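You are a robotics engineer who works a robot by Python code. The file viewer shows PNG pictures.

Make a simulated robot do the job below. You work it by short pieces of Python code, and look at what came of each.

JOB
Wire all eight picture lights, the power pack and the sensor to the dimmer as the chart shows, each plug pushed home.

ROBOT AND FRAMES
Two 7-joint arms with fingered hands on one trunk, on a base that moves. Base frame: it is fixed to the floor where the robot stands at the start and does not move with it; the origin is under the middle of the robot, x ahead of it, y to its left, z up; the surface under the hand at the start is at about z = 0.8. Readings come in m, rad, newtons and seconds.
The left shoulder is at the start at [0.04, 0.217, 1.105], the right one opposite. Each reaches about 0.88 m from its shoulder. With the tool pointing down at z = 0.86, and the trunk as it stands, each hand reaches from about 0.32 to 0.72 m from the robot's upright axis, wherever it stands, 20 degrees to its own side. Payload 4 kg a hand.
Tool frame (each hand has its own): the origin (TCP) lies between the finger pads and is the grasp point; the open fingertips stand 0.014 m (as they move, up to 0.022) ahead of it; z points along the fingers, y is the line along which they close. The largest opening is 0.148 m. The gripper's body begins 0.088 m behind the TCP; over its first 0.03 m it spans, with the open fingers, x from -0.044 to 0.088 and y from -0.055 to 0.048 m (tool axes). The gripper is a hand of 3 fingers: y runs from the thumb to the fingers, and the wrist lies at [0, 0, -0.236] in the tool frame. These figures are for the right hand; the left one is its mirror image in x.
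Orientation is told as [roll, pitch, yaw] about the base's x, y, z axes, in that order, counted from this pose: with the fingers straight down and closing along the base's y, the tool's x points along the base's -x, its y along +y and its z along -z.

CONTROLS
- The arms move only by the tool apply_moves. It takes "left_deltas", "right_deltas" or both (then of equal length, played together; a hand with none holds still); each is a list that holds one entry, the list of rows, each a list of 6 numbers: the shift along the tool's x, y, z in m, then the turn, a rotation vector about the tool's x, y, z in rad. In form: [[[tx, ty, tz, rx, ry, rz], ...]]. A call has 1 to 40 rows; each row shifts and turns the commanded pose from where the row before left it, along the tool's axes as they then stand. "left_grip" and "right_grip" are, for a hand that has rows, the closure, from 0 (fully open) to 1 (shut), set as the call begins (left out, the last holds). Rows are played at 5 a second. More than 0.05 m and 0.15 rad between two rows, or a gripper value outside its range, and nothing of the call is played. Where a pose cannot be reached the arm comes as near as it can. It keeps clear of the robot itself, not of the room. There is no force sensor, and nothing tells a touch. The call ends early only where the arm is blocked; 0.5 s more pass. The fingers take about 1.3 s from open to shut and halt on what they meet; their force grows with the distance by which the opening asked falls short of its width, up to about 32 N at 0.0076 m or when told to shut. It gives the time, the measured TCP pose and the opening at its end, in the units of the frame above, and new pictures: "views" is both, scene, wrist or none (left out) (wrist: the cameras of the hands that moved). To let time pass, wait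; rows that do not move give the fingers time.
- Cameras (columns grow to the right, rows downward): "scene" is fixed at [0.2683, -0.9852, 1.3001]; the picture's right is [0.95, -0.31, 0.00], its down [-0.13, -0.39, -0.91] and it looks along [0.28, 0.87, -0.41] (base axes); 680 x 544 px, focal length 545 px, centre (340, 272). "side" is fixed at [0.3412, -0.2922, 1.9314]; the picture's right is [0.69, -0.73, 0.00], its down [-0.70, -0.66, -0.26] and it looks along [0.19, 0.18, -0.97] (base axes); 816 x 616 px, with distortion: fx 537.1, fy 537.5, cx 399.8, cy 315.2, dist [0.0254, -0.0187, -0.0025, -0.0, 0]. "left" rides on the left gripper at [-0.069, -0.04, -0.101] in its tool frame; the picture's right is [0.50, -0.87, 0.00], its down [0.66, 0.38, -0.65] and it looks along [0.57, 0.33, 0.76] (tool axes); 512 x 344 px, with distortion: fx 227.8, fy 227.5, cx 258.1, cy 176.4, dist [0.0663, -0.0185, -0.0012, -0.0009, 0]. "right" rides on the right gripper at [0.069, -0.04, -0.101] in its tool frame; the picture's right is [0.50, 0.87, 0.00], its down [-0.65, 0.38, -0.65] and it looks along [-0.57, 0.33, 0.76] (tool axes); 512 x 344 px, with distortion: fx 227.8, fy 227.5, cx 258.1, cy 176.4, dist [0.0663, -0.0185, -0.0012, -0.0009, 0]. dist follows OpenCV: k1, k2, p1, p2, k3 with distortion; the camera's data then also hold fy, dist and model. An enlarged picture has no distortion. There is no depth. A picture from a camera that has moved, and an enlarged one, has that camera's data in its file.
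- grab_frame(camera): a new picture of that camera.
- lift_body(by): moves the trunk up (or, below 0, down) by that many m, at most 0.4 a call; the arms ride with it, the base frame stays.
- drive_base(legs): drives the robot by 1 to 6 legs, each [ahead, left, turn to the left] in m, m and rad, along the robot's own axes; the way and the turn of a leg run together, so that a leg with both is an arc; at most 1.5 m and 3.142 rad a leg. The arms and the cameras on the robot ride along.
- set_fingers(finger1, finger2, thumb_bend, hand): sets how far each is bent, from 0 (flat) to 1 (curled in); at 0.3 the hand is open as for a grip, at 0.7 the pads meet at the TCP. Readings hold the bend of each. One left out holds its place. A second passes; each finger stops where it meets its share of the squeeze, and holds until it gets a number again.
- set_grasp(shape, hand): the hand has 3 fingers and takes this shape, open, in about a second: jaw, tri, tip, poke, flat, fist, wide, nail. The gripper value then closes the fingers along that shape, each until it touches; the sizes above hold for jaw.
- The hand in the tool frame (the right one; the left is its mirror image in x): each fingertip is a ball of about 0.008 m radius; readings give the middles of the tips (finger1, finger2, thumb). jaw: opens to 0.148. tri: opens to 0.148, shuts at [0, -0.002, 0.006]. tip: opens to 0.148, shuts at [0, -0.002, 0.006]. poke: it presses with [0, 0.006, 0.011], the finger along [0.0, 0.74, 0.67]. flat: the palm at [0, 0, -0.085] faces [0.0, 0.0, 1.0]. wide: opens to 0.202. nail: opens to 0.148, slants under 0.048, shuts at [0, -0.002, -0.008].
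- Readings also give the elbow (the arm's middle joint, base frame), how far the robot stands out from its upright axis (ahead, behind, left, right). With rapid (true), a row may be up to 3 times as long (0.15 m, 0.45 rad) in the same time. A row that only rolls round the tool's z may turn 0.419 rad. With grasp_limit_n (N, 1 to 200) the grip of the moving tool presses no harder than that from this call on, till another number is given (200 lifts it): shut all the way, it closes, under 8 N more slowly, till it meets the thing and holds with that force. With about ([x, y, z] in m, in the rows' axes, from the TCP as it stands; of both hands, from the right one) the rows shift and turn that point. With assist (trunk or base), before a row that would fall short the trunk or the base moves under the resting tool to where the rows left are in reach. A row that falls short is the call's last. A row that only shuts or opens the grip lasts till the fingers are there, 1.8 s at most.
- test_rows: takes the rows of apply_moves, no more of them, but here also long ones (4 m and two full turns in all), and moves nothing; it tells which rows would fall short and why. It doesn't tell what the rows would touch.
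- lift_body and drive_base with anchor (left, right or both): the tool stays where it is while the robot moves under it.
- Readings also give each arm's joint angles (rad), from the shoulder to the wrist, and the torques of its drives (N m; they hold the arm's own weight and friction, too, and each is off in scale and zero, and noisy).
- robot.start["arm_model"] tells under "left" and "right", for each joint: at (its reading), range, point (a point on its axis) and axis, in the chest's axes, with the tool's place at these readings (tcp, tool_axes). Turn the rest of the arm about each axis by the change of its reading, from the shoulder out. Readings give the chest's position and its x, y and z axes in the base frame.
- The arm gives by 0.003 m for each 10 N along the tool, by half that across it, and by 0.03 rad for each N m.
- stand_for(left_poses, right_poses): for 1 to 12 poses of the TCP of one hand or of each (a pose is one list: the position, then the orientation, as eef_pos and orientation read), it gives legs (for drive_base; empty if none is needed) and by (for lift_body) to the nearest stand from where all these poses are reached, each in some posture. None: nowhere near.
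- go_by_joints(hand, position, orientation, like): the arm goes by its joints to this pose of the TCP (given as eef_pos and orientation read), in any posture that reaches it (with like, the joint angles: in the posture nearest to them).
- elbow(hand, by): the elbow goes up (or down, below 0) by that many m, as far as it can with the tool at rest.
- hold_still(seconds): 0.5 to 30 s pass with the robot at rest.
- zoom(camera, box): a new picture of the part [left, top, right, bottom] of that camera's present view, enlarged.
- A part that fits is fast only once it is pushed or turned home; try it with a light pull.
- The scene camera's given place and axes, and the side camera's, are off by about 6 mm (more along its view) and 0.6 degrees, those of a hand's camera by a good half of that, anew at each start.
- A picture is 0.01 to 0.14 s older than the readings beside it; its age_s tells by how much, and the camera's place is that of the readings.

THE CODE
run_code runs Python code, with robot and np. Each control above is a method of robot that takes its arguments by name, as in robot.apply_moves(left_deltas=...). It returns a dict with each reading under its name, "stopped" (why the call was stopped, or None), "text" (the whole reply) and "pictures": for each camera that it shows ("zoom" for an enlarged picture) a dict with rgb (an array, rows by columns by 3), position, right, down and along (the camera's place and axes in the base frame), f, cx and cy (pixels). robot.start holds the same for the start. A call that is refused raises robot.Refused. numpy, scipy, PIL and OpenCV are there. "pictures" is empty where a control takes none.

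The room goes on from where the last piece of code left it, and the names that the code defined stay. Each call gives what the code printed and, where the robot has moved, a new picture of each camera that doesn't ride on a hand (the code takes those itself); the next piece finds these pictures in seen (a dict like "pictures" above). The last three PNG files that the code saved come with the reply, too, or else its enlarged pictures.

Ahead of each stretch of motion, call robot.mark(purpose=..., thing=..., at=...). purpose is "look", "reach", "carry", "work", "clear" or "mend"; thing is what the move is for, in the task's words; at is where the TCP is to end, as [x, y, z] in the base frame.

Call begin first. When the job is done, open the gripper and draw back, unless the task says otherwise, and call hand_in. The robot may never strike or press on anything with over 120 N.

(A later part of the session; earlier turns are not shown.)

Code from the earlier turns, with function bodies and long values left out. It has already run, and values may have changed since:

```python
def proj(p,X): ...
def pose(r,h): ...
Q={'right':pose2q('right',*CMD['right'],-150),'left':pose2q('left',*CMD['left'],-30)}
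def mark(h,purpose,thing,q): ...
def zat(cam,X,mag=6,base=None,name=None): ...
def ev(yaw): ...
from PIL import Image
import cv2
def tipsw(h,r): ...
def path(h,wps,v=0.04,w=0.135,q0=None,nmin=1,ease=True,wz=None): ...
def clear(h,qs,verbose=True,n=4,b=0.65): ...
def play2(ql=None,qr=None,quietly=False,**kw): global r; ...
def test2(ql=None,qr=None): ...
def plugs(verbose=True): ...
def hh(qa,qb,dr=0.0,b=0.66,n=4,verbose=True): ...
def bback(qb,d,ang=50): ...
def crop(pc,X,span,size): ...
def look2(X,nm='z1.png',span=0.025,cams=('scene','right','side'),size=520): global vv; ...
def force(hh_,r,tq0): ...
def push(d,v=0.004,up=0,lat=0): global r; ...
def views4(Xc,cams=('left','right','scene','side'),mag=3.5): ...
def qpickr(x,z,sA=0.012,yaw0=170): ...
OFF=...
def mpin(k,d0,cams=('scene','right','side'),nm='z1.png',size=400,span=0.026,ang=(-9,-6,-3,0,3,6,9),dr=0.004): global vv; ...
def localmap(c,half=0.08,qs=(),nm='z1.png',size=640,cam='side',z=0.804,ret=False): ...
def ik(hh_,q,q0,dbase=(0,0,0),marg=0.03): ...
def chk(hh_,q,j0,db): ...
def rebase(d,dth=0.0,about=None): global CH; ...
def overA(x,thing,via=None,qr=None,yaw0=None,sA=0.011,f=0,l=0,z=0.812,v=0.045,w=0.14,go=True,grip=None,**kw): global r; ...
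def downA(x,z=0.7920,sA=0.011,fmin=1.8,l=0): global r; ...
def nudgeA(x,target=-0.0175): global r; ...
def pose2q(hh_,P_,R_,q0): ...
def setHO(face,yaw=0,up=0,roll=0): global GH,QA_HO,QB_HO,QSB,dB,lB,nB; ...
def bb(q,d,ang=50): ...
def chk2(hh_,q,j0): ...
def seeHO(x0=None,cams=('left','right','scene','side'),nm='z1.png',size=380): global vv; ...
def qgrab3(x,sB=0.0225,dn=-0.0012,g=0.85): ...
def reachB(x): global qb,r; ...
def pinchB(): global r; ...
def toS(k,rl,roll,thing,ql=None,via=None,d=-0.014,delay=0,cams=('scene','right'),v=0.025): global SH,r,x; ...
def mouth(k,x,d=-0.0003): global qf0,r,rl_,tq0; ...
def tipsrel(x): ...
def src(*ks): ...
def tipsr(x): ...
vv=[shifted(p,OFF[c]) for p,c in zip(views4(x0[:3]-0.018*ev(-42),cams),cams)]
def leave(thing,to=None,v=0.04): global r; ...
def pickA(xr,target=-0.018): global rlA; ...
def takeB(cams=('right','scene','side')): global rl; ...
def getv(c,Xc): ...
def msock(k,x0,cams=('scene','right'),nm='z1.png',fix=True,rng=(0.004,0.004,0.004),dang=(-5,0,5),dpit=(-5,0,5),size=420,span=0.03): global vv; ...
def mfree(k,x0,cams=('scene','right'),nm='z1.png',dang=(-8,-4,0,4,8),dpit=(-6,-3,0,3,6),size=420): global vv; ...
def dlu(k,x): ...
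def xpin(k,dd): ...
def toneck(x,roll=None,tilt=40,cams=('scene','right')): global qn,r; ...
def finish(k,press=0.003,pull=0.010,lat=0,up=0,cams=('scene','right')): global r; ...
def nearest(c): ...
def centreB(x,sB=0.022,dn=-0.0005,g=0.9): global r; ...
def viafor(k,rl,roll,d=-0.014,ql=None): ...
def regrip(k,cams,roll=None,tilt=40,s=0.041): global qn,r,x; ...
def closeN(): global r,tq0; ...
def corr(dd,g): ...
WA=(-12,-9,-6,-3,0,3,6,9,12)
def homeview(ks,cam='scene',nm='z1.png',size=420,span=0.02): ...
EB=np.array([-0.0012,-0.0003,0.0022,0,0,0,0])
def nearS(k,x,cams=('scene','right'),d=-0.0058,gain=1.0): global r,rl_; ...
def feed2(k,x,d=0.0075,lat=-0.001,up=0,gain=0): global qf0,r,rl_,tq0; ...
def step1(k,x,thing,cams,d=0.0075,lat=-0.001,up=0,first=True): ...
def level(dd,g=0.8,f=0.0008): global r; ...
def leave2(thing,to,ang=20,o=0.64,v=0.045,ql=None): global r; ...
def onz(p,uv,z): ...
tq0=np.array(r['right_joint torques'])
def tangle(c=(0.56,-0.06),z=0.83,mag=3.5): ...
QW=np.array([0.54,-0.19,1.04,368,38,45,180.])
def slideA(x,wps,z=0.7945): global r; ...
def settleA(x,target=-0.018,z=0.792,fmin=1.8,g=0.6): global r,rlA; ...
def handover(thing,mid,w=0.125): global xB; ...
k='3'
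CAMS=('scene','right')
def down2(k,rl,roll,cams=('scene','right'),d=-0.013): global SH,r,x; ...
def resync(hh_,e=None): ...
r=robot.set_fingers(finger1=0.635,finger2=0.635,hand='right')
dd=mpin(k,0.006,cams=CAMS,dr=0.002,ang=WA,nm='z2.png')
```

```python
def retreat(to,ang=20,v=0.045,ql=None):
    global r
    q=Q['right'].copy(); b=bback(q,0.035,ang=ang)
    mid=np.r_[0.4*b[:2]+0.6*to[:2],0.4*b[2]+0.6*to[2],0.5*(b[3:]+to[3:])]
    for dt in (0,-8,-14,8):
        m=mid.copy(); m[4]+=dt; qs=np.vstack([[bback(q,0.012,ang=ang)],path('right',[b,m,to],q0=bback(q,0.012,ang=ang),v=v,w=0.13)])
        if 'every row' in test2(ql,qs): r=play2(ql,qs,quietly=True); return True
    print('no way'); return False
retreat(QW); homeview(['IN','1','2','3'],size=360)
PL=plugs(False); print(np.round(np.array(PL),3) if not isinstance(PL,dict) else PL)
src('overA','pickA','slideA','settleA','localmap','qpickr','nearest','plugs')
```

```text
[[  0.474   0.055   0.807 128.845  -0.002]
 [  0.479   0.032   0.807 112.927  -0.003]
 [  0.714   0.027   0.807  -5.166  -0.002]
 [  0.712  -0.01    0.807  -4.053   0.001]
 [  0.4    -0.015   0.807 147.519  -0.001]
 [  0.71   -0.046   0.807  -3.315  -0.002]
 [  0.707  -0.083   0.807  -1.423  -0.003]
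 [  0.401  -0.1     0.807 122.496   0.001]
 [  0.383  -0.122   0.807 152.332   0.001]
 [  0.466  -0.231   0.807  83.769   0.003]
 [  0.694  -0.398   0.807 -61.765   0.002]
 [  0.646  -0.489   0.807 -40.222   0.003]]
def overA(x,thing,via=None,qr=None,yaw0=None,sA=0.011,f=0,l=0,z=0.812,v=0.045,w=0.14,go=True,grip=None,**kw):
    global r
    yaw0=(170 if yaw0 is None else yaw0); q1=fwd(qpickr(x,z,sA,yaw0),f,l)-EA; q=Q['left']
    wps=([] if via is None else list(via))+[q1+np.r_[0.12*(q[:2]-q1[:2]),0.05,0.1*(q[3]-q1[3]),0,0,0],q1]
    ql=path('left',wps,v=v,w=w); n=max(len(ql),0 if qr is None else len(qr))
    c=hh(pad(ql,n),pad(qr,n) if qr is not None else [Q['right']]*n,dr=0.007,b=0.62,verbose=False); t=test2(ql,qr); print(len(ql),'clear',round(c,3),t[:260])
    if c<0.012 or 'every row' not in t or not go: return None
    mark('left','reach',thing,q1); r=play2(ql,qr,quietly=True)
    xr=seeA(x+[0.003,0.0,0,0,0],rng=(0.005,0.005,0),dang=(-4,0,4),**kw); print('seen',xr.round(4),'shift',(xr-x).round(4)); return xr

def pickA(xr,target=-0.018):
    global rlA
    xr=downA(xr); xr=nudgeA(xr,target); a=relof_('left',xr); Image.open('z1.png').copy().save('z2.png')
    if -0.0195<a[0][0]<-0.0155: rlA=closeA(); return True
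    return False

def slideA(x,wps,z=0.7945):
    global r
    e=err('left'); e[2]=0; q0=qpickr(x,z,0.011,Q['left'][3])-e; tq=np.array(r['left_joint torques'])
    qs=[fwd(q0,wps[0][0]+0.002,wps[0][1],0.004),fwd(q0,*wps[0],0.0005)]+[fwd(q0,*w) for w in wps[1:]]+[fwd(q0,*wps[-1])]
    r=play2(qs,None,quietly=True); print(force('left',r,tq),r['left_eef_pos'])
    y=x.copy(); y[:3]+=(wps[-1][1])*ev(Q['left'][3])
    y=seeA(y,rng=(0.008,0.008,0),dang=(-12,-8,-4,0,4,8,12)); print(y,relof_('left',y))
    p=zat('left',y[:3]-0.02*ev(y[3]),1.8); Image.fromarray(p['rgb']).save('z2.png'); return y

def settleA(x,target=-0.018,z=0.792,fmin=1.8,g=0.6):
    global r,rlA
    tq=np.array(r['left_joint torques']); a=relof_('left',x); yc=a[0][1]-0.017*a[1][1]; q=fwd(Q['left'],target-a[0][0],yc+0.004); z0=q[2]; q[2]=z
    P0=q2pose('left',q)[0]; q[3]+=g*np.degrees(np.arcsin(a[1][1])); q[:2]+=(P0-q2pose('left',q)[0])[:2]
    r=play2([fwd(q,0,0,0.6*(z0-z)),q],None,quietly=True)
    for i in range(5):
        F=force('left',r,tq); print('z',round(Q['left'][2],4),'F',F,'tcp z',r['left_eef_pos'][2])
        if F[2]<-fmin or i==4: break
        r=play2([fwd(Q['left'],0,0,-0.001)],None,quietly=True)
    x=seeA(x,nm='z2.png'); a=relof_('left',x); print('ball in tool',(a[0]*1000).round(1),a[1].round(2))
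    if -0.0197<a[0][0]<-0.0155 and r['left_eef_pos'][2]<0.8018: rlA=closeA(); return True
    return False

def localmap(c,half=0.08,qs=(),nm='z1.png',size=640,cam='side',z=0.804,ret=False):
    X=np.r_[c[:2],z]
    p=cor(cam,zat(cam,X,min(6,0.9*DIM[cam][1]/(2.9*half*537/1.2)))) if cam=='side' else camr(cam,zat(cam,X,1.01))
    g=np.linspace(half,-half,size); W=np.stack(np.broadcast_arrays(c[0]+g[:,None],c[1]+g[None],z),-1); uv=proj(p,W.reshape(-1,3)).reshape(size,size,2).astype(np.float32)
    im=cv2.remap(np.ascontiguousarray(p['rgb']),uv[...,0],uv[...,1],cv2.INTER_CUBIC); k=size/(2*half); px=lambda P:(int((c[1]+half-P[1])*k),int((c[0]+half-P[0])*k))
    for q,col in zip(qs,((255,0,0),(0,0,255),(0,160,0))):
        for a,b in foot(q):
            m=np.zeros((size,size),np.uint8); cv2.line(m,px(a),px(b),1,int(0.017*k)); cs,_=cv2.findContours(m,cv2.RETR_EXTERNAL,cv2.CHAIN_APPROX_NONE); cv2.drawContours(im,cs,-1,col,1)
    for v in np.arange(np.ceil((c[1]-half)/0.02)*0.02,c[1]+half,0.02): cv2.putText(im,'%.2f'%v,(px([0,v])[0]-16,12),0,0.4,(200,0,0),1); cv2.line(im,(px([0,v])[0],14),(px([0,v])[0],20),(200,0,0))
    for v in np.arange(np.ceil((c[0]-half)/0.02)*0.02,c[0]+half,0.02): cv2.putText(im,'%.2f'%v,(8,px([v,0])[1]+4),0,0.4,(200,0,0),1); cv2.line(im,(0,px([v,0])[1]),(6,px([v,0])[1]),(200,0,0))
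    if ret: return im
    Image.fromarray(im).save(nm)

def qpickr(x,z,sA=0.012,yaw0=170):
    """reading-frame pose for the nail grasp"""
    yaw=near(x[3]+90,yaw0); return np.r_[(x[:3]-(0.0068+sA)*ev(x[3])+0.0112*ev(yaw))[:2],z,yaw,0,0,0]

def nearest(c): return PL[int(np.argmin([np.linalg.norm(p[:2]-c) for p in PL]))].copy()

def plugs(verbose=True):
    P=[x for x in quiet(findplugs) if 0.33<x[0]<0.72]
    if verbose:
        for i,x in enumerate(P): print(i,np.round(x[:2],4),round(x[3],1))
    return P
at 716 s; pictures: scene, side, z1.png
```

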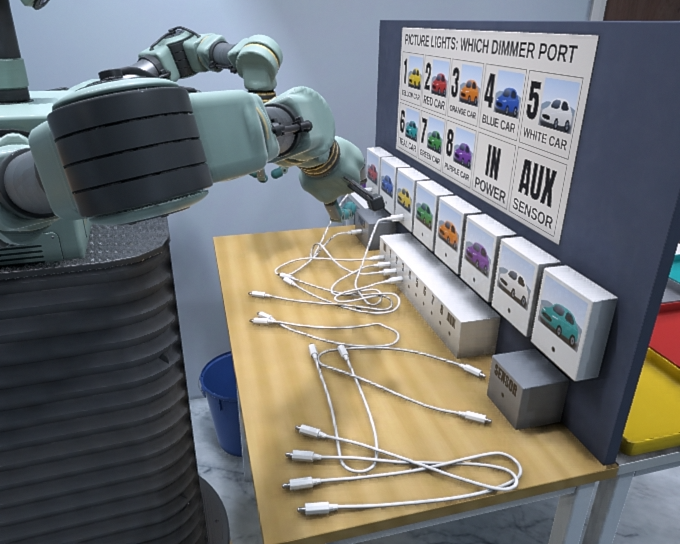

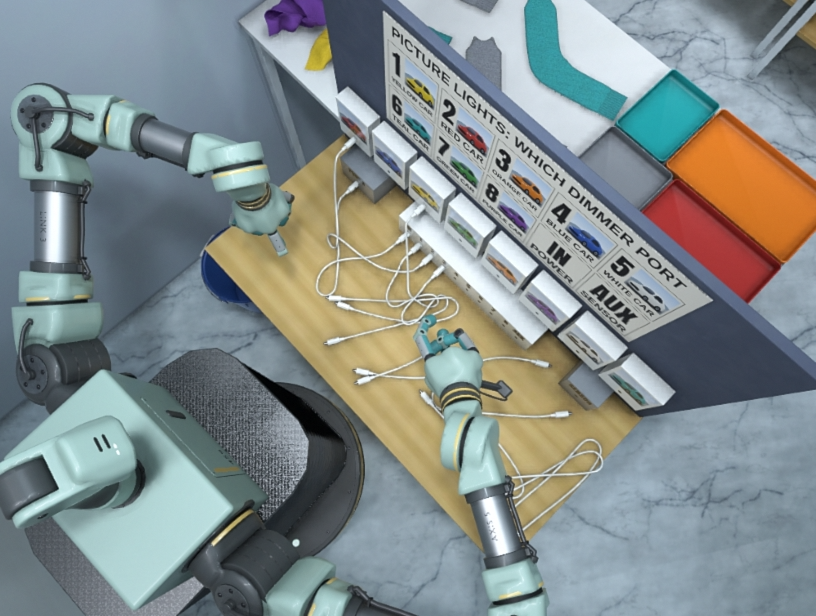

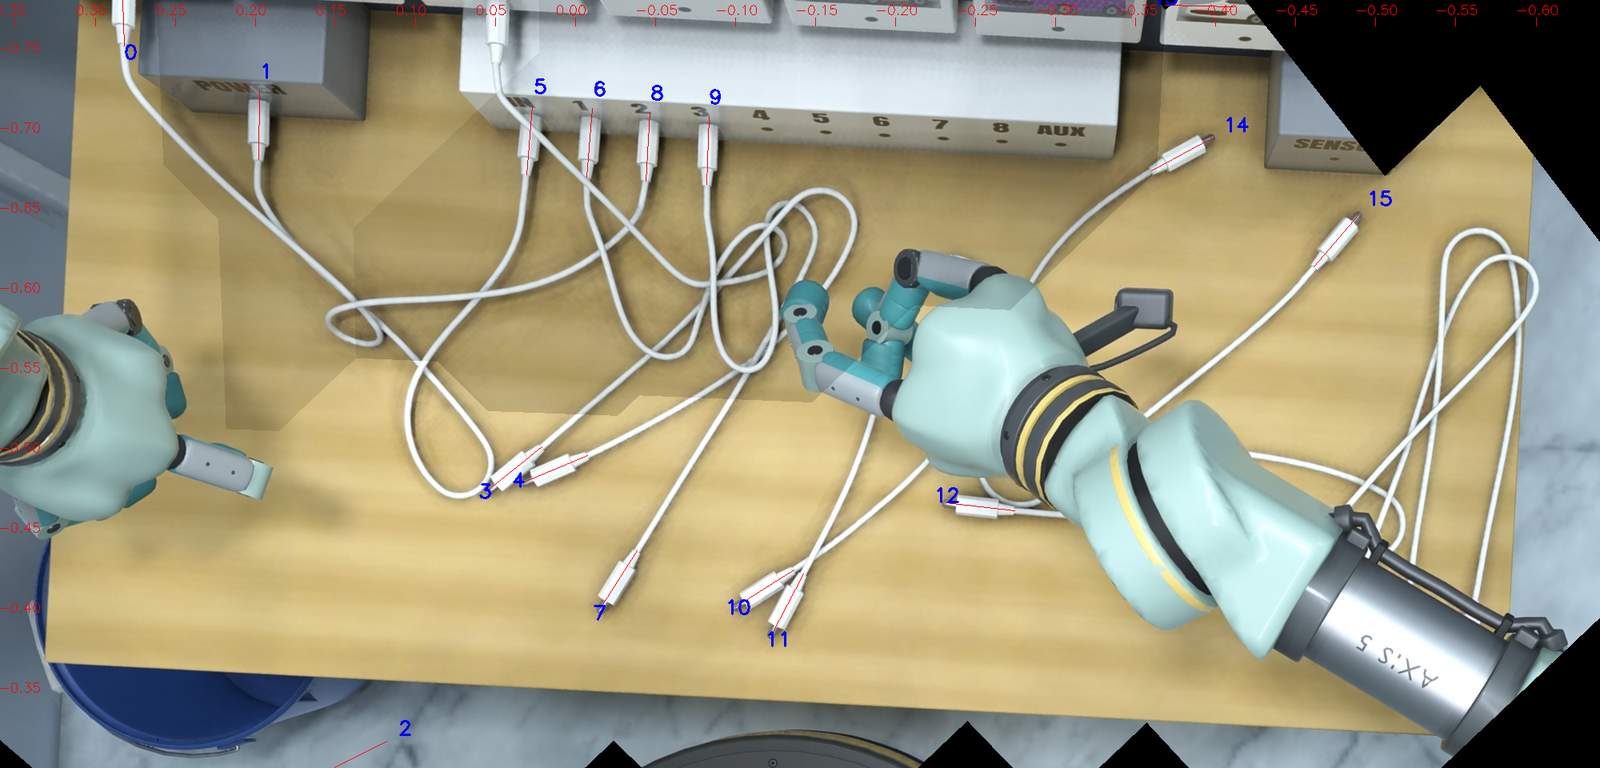

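```python
homeview(['IN','1','2','3'],size=360,nm='z3.png')
x=nearest([0.474,0.055]); x2=nearest([0.479,0.032]); print(x,x2)
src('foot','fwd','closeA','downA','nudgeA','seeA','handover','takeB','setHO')
localmap([0.49,0.04],0.11,[qpickr(x,0.8,0.011,200),qpickr(x2,0.8,0.011,200)],size=800)
```

```text
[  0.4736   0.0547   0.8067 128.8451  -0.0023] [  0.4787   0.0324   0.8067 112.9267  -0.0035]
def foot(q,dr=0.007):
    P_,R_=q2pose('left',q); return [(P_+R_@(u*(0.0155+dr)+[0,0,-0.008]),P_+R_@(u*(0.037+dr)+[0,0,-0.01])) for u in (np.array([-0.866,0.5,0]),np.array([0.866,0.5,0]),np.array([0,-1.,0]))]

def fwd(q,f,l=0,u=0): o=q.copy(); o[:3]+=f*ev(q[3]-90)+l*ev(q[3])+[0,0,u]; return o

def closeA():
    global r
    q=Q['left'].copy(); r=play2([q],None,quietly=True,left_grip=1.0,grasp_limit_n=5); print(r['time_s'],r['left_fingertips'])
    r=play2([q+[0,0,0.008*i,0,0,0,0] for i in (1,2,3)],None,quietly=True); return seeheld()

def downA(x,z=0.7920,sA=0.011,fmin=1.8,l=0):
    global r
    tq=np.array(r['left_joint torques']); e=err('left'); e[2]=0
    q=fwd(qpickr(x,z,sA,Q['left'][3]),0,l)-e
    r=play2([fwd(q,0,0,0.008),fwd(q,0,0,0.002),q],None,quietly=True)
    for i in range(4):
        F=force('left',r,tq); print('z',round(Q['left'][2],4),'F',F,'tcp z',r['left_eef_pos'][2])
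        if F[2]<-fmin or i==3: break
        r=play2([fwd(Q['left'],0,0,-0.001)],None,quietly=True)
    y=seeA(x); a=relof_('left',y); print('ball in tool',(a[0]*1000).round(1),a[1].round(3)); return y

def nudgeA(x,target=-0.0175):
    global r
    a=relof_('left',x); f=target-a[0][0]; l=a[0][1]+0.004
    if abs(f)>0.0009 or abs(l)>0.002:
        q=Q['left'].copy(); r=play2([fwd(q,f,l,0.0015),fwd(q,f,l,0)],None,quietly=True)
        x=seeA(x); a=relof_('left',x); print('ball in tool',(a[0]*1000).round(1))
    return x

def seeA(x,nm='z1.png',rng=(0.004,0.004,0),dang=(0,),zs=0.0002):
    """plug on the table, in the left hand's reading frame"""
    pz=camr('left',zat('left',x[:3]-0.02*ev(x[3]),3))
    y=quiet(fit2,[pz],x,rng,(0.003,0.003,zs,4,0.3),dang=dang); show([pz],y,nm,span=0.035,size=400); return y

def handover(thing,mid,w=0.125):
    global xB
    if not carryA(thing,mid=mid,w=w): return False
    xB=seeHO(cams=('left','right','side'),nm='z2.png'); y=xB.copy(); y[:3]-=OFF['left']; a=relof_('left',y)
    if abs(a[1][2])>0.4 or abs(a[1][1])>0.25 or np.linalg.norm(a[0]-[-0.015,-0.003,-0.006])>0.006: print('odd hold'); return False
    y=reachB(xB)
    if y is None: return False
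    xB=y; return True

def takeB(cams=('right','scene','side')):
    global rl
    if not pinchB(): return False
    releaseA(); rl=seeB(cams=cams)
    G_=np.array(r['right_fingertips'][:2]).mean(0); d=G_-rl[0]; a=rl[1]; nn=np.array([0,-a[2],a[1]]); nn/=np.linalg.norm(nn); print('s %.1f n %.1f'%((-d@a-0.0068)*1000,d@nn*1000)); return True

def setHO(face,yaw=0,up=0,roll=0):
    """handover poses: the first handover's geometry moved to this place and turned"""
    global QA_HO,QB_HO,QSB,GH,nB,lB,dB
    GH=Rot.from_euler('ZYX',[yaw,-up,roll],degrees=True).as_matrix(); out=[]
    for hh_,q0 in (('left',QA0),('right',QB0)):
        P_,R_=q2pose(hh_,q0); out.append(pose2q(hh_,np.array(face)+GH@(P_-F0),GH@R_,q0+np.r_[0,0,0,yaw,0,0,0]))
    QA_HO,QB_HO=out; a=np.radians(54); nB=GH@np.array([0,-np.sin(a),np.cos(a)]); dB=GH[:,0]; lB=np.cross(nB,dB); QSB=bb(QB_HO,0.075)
at 716 s; pictures: z3.png, z1.png
```

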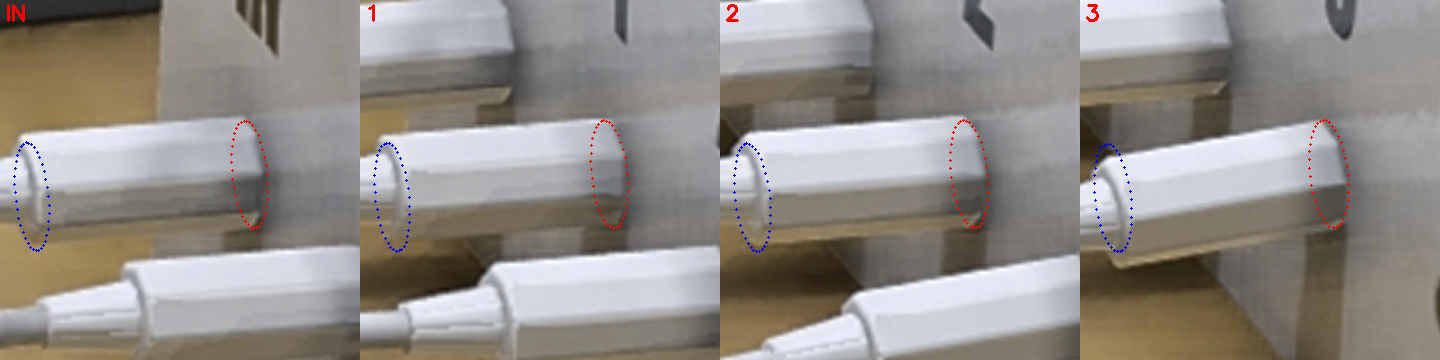

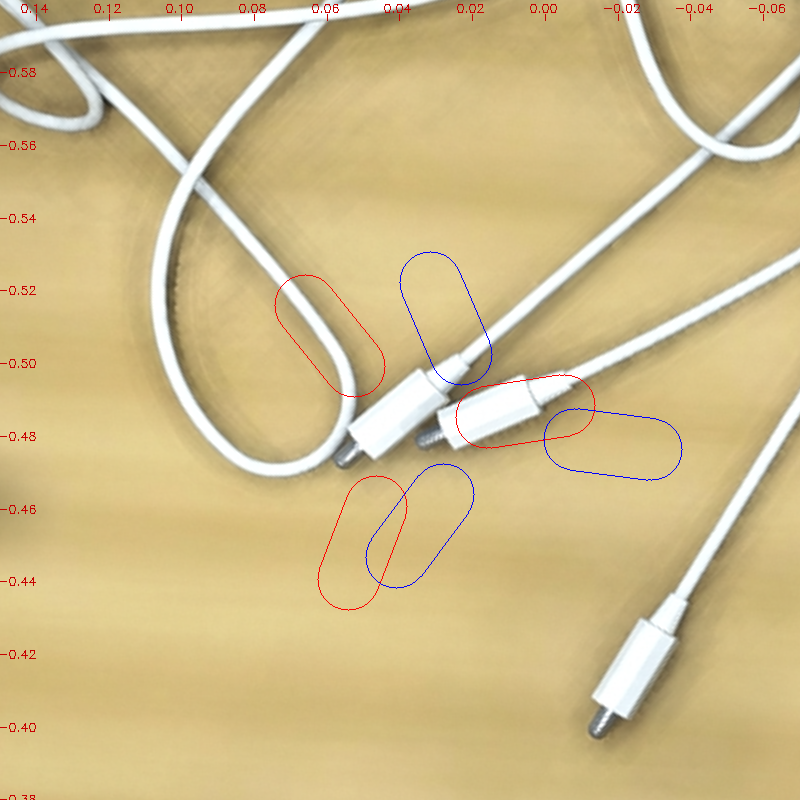

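```python
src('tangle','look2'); print(r['left_fingertips'],r['left_bend'])
a=localmap([0.60,-0.10],0.09,ret=True,size=720)
p=zat('scene',np.r_[0.60,-0.10,0.815],5.5); 
b=cv2.resize(p['rgb'],(int(720*p['rgb'].shape[1]/p['rgb'].shape[0]),720),interpolation=cv2.INTER_CUBIC)
Image.fromarray(np.hstack([a,b])).save('z1.png')
p=zat('right',np.r_[0.60,-0.10,0.815],2.5); Image.fromarray(cv2.resize(p['rgb'],None,fx=1.6,fy=1.6,interpolation=cv2.INTER_CUBIC)).save('z2.png')
```

```text
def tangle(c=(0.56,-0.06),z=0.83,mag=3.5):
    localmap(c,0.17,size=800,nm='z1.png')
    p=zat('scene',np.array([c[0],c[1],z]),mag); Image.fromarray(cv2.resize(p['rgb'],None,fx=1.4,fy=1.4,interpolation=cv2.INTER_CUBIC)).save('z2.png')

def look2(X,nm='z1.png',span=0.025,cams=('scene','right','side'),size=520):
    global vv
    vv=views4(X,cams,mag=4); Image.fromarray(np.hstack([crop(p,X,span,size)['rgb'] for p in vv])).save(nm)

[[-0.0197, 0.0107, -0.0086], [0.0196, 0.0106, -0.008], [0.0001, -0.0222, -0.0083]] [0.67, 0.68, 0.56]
at 716 s; pictures: z1.png, z2.png
```

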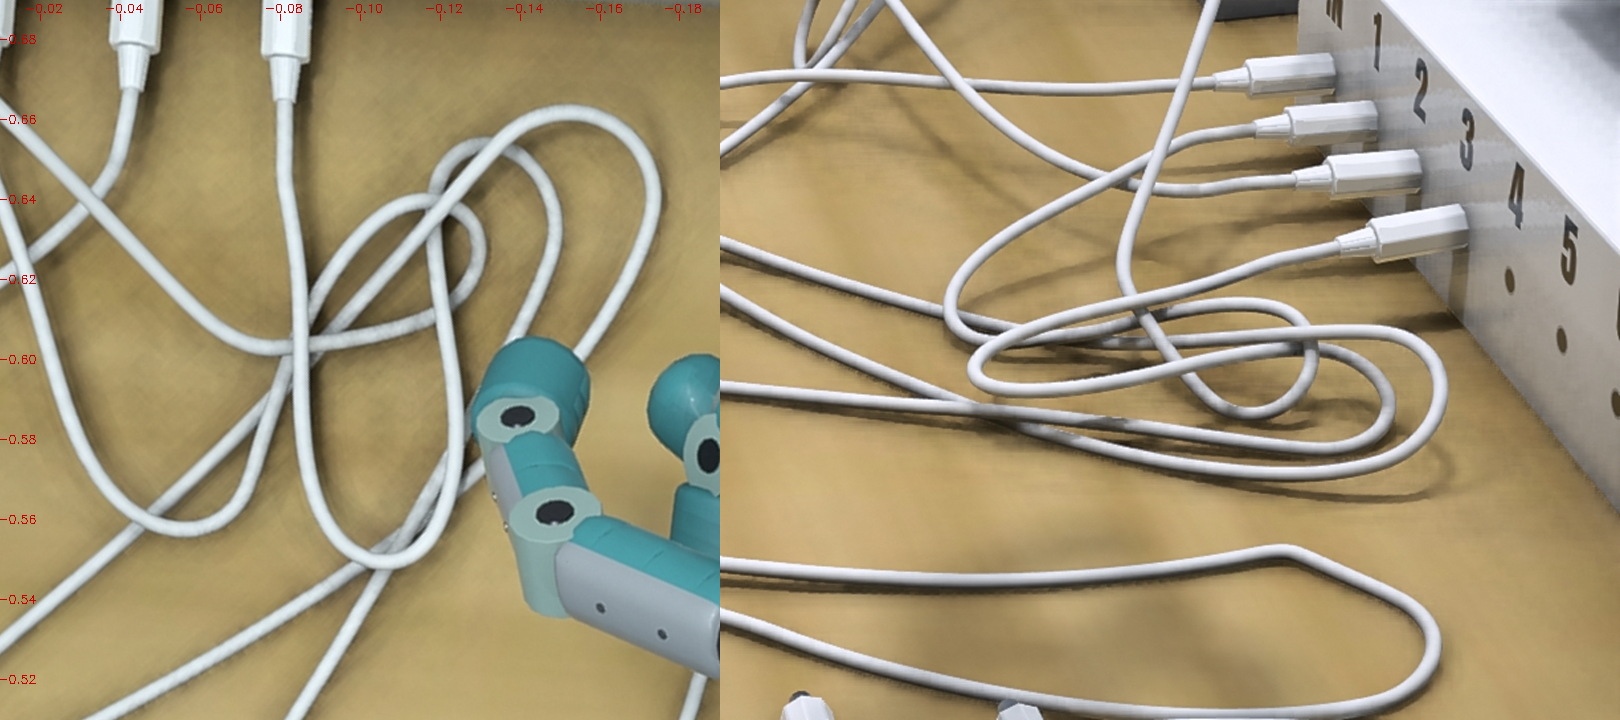

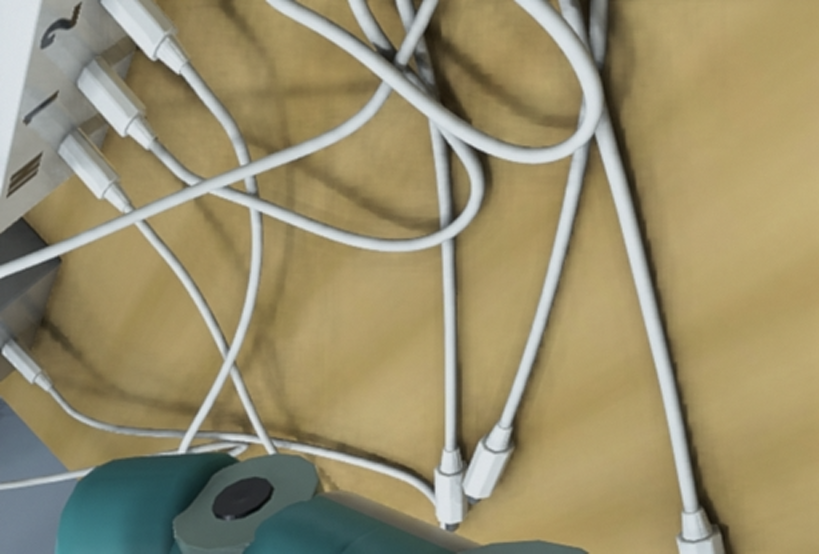

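```python
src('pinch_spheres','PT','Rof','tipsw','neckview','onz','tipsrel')
print(r['right_bend'],r['right_fingertips'])
Xn=x2[:3]-(0.0068+0.040)*ev(x2[3]); print(Xn)
for yw in (293,305,473,460):
  for tl,ro in ((0,0),(10,0),(-10,0),(0,15),(0,-15)):
    q1=np.r_[Xn[:2],0.8068,yw,tl,ro,180]; up=q1+np.r_[0,-0.01,0.06,0,0,0,0]; e=q1+np.r_[-0.07,0.03,0,10,0,0,0]
    qs=path('right',[up,q1,e],v=0.045,w=0.14); print(yw,tl,ro,len(qs),test2(None,qs[:40])[:120],round(hh([Q['left']]*len(qs),qs,dr=0.007,verbose=False),3))
```

```text
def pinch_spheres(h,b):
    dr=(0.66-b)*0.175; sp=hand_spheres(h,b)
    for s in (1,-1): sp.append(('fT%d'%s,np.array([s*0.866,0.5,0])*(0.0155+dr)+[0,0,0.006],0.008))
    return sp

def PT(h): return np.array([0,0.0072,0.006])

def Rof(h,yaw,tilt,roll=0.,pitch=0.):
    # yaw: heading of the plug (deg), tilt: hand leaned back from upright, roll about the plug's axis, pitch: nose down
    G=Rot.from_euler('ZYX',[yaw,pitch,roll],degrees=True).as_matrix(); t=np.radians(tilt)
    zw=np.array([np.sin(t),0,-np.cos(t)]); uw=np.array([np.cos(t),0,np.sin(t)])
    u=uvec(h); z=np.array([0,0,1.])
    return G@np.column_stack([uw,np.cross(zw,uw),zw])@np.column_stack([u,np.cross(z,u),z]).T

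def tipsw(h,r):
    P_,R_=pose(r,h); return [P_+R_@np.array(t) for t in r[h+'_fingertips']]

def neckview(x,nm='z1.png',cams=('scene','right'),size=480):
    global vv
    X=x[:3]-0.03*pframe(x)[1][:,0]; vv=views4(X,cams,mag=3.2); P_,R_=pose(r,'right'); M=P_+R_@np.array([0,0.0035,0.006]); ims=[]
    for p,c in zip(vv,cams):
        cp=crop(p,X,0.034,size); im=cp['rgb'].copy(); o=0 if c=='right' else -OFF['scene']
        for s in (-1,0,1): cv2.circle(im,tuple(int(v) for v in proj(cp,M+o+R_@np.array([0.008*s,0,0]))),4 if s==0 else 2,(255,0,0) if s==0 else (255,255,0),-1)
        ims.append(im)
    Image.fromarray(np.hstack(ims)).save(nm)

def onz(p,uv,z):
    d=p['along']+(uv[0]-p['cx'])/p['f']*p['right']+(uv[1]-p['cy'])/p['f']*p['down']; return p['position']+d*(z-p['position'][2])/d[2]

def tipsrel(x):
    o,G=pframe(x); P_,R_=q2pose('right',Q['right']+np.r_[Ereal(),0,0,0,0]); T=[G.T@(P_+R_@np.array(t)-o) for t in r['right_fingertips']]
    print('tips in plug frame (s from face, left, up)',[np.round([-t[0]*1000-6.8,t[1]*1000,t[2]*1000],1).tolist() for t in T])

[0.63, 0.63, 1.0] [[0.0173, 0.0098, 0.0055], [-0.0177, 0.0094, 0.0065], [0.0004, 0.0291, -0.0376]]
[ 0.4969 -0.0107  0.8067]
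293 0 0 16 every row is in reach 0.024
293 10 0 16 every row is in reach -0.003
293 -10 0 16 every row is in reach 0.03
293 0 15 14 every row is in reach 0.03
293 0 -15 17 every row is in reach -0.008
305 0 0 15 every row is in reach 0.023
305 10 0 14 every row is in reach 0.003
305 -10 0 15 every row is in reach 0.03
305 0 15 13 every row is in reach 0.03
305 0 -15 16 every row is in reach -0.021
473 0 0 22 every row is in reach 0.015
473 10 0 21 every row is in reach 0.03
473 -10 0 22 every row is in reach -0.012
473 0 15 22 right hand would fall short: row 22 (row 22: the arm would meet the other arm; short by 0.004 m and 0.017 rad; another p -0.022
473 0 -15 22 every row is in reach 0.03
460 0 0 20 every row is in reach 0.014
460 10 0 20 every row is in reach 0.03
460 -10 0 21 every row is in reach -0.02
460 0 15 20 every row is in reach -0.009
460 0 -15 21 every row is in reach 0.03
at 716 s; pictures: scene, side
```

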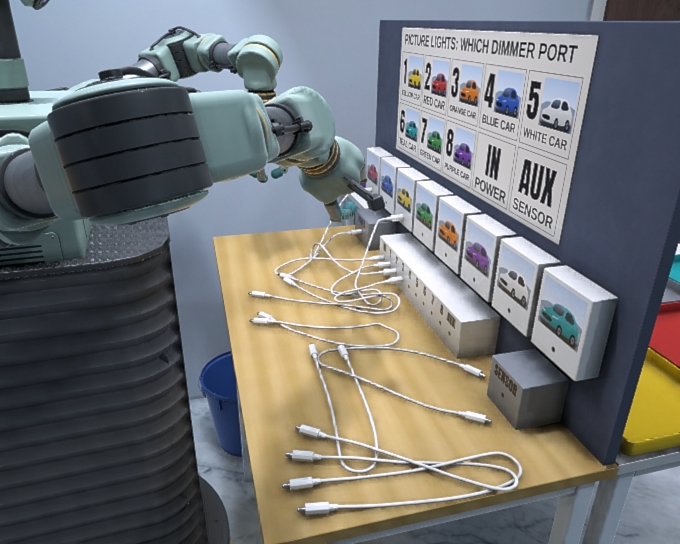

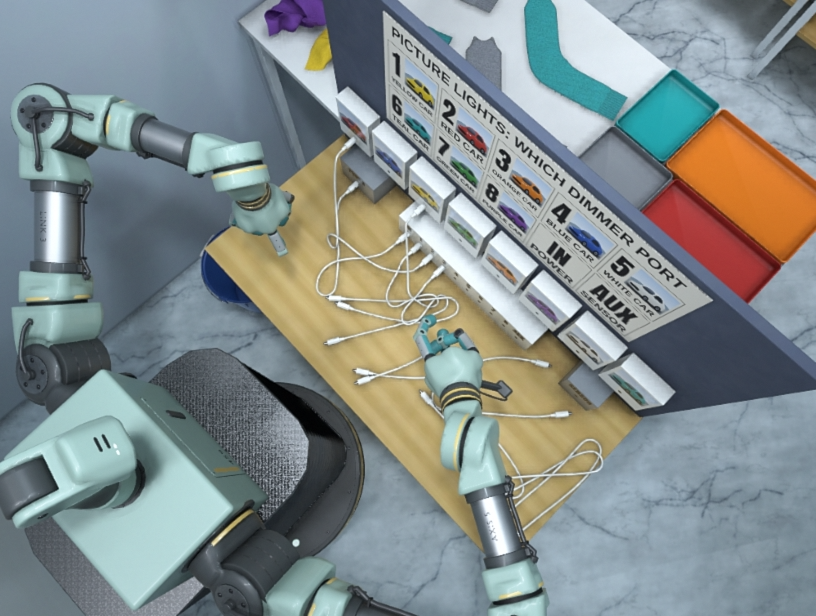

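```python
r=robot.set_fingers(finger1=0.655,finger2=0.655,hand='right') if False else r
qN=np.r_[Xn[:2],0.8068,294,-5,0,180]
hov=qN+np.r_[0,0,0.017,0,0,0,0]-EB
qs=path('right',[qN+np.r_[0.005,-0.03,0.08,8,4,5,0],hov],v=0.045,w=0.14); print(len(qs),test2(None,qs),hh([Q['left']]*len(qs),qs,dr=0.007,verbose=False),clear('right',qs))
mark('right','reach','second plug of the cable for the blue light',qN)
r=play2(None,np.vstack([qs,qs[-1:]]))
r=robot.set_fingers(finger1=0.66,finger2=0.66,hand='right'); print(r['right_fingertips'])
def tableN(X,nm='z1.png',cams=('right','side','scene'),size=520,span=0.04,z=0.804):
    """views with the fingertips dropped straight down to height z"""
    global vv
    vv=views4(X,cams,mag=3.0); P_,R_=pose(r,'right'); ims=[]
    for p,c in zip(vv,cams):
        cp=crop(p,X,span,size); im=cp['rgb'].copy(); o=0 if c=='right' else -OFF[c] if c in OFF else 0
        T=[P_+R_@np.array(t)+o for t in r['right_fingertips'][:2]]; T.append(0.5*(T[0]+T[1]))
        for j,t in enumerate(T):
            cv2.circle(im,tuple(int(v) for v in proj(cp,t)),3,(255,255,0),-1); g=np.r_[t[:2],z]
            if j<2:
                for a in np.linspace(0,6.28,30): cv2.circle(im,tuple(int(v) for v in proj(cp,g+0.008*np.array([np.cos(a),np.sin(a),0]))),1,(255,0,0),-1)
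            else: cv2.circle(im,tuple(int(v) for v in proj(cp,g)),4,(255,0,0),-1)
        ims.append(im)
    Image.fromarray(np.hstack(ims)).save(nm); print(np.round(T,4))
tableN(Xn+[0,0,0.008]); print(OFF)
```

```text
clear [('f10', 'table', 22), ('f20', 'table', 22), ('f11', 'table', 41), ('f21', 'table', 41)]
12 every row is in reach 0.03 0.021581613097050322
right t 718.9 rows 13 err [ 0.1 -1.   4.3] [-1.  7.  5.] q [ 1.86  0.13 -2.1   1.67 -1.56  1.18  2.2 ] [0.63, 0.63, 0.99]
[[0.0142, 0.0079, 0.0057], [-0.014, 0.0083, 0.0061], [0.0004, 0.0291, -0.0376]]
[[ 0.4814 -0.0152  0.8259]
 [ 0.507  -0.0035  0.8254]
 [ 0.4942 -0.0094  0.8257]]
{'right': array([0., 0., 0.]), 'left': array([-0.0003, -0.0013,  0.0003]), 'scene': array([ 0.0037, -0.0013,  0.0005]), 'side': array([ 0.0037, -0.0013,  0.0005])}
at 720 s; pictures: scene, side, z1.png
```

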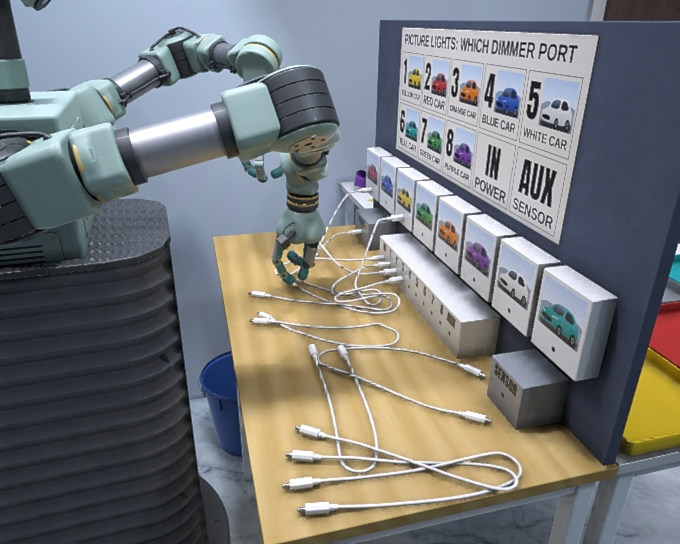

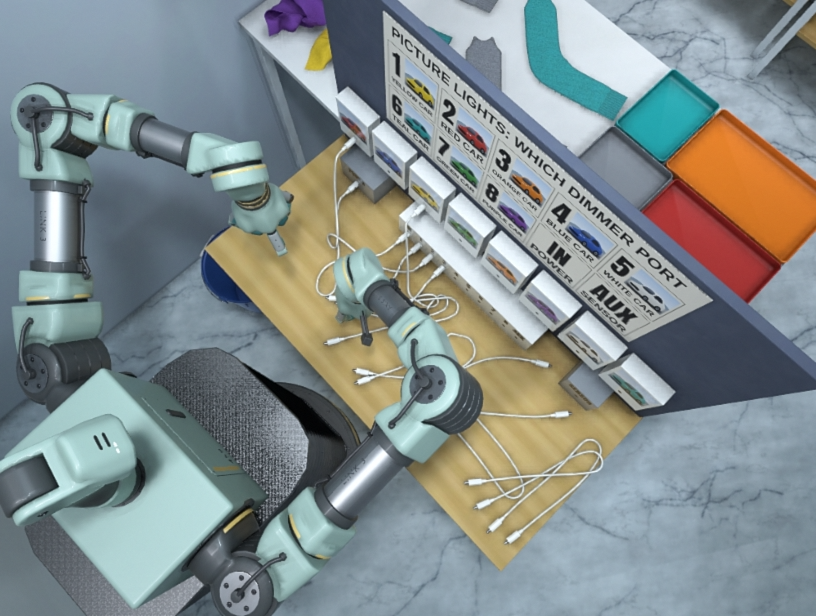

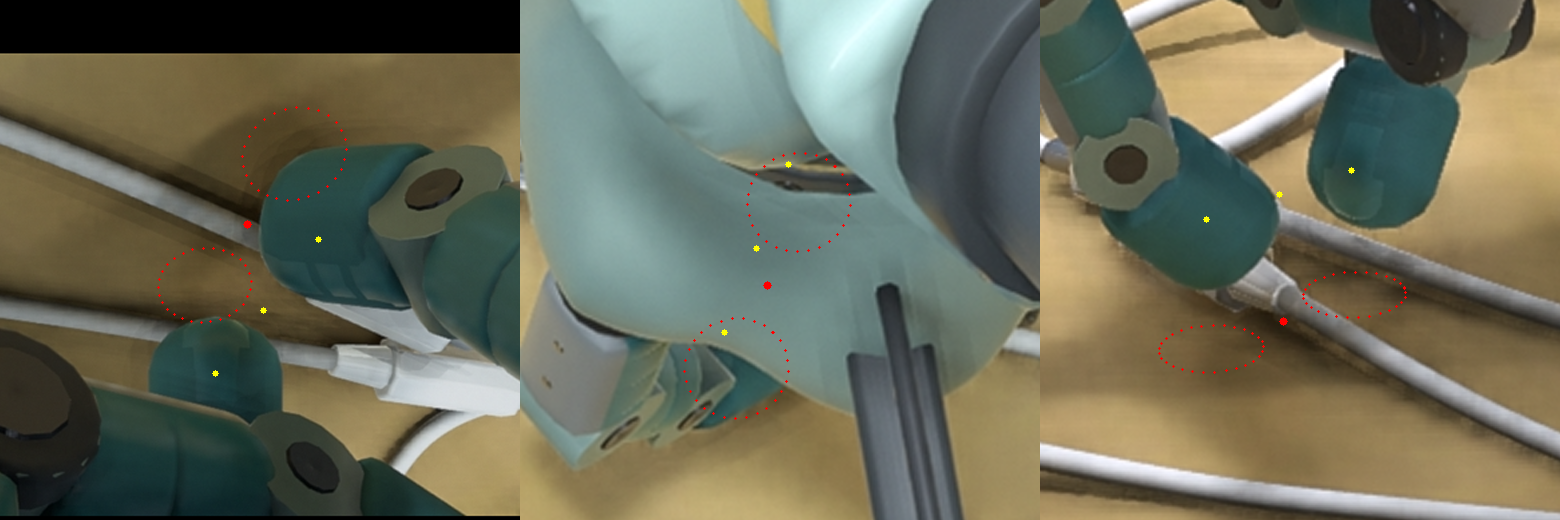

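```python
q=Q['right'].copy(); q[2]=0.8068; tq0=np.array(r['right_joint torques'])
r=play2(None,[q+np.r_[0,0,0.005,0,0,0,0],q,q]); print(force('right',r,tq0),np.round(tipsw('right',r)[:2],4))
r=robot.set_fingers(finger1=0.70,finger2=0.70,hand='right'); print(r['right_fingertips'],force('right',r,tq0))
look2(Xn,span=0.035,cams=('scene','right'))
```

```text
right t 721.1 rows 3 err [ 0.9 -1.2  4. ] [-4.  4.  5.] q [ 1.83  0.12 -2.11  1.66 -1.58  1.15  2.22] [0.66, 0.66, 0.99]
[ 0.2  0.5 -0.4] [[ 0.4857 -0.0166  0.8112]
 [ 0.5104 -0.006   0.81  ]]
[[0.0077, 0.0043, 0.0055], [-0.007, 0.0029, 0.0047], [-0.0015, 0.0277, -0.0405]] [0.  0.8 0.2]
at 722 s; pictures: scene, side, z1.png
```

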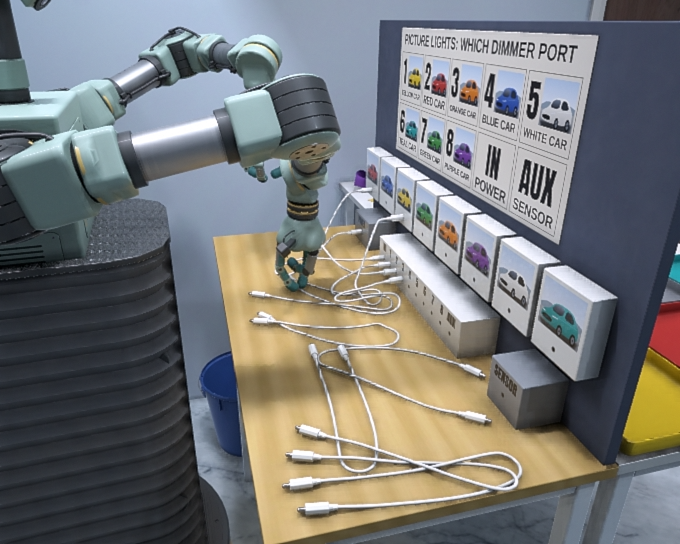

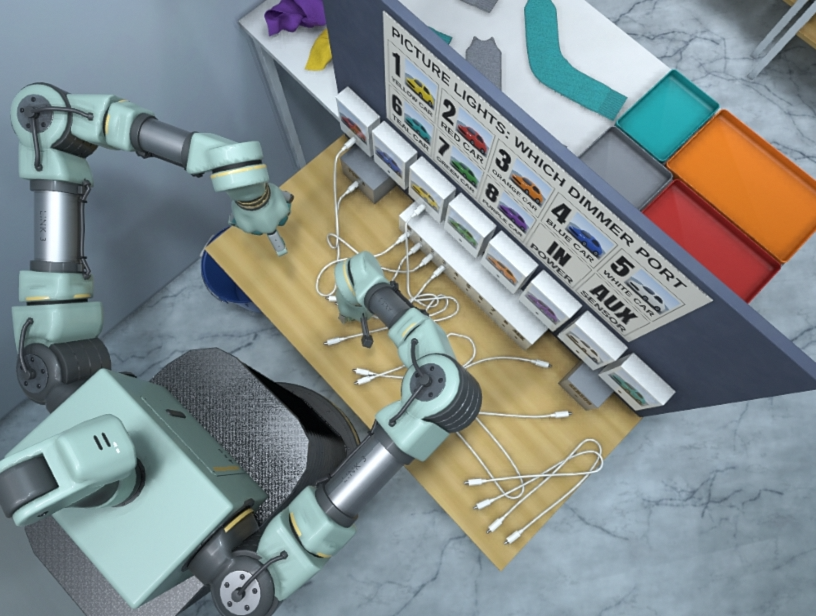

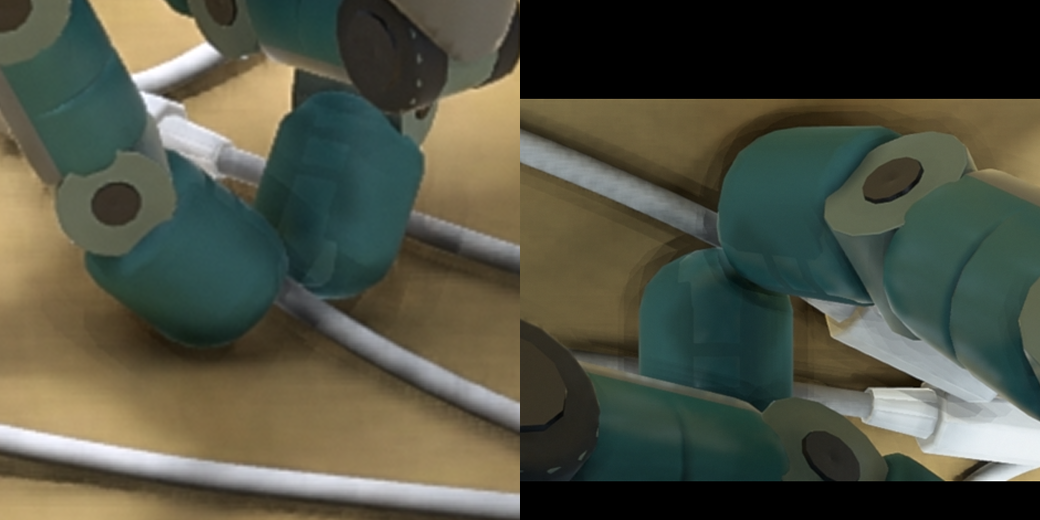

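```python
qe=np.r_[0.4426,0.0142,0.8068,314,-5,0,180]-np.r_[EB[:2],0,0,0,0,0]
mark('right','carry','second plug of the cable for the blue light',qe)
qs=path('right',[qe],v=0.012,w=0.1); print(len(qs),hh([Q['left']]*len(qs),qs,dr=0.007,verbose=False))
r=play2(None,np.vstack([qs,qs[-1:]])); print(r['right_fingertips'],force('right',r,tq0))
look2(np.r_[0.44,0.018,0.807],span=0.05,cams=('scene','right'))
```

```text
6 0.03
right t 724.5 rows 7 err [ 2.4 -2.8  5. ] [-4.  3.  5.] q [ 1.84  0.06 -2.09  1.78 -1.61  1.14  2.05] [0.7, 0.7, 1.0]
[[0.0077, 0.0043, 0.0055], [-0.0071, 0.0042, 0.0056], [-0.0001, 0.0285, -0.0394]] [-1.1  1.5 -2.5]
at 725 s; pictures: scene, side, z1.png
```

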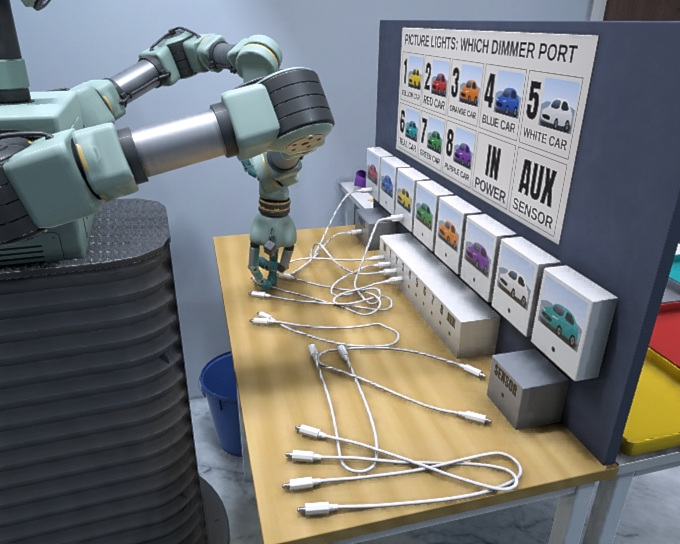

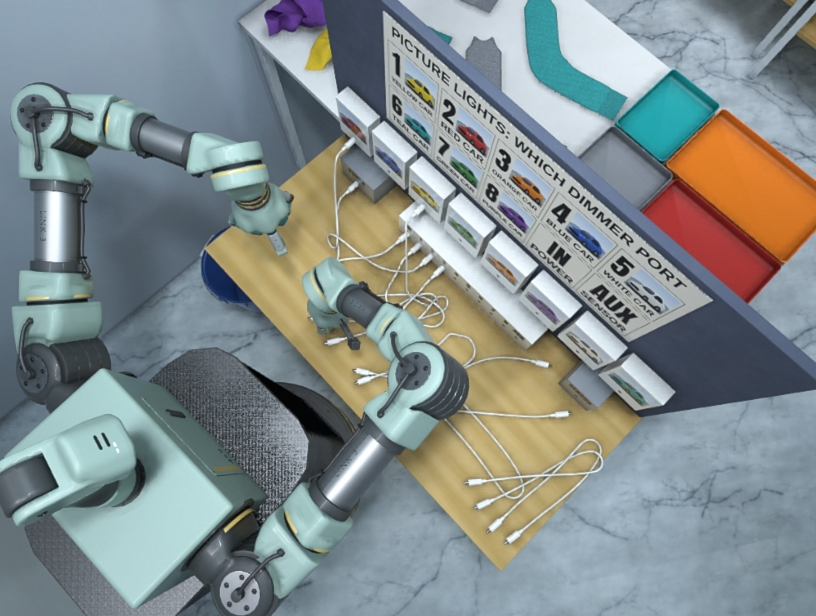

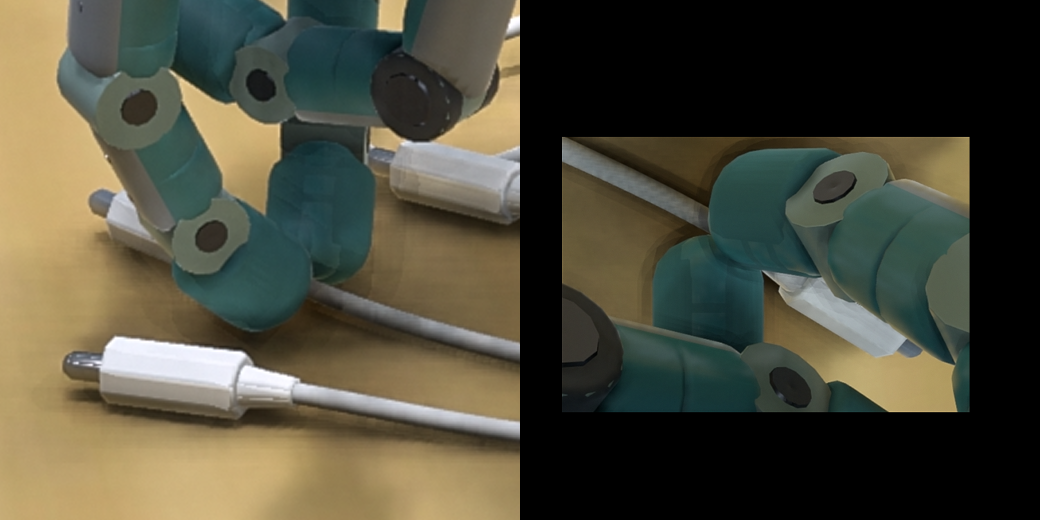

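```python
mark('right','clear','second plug of the cable for the blue light',QW)
r=robot.set_fingers(finger1=0.645,finger2=0.645,hand='right')
q=Q['right'].copy(); qs=path('right',[q+np.r_[0,0,0.025,0,0,0,0],np.r_[0.47,-0.06,0.94,335,10,15,180],QW],v=0.045,w=0.14); print(len(qs),test2(None,qs),hh([Q['left']]*len(qs),qs,dr=0.007,verbose=False))
r=play2(None,qs,quietly=True)
PL=plugs(False); x=nearest([0.41,0.048]); print(x)
localmap([0.52,-0.02],0.17,[qpickr(x,0.8,0.011,200)],size=900)
```

```text
11 every row is in reach 0.03
[  0.4153   0.0494   0.8067 128.9501  -0.0028]
at 728 s; pictures: scene, side, z1.png
```

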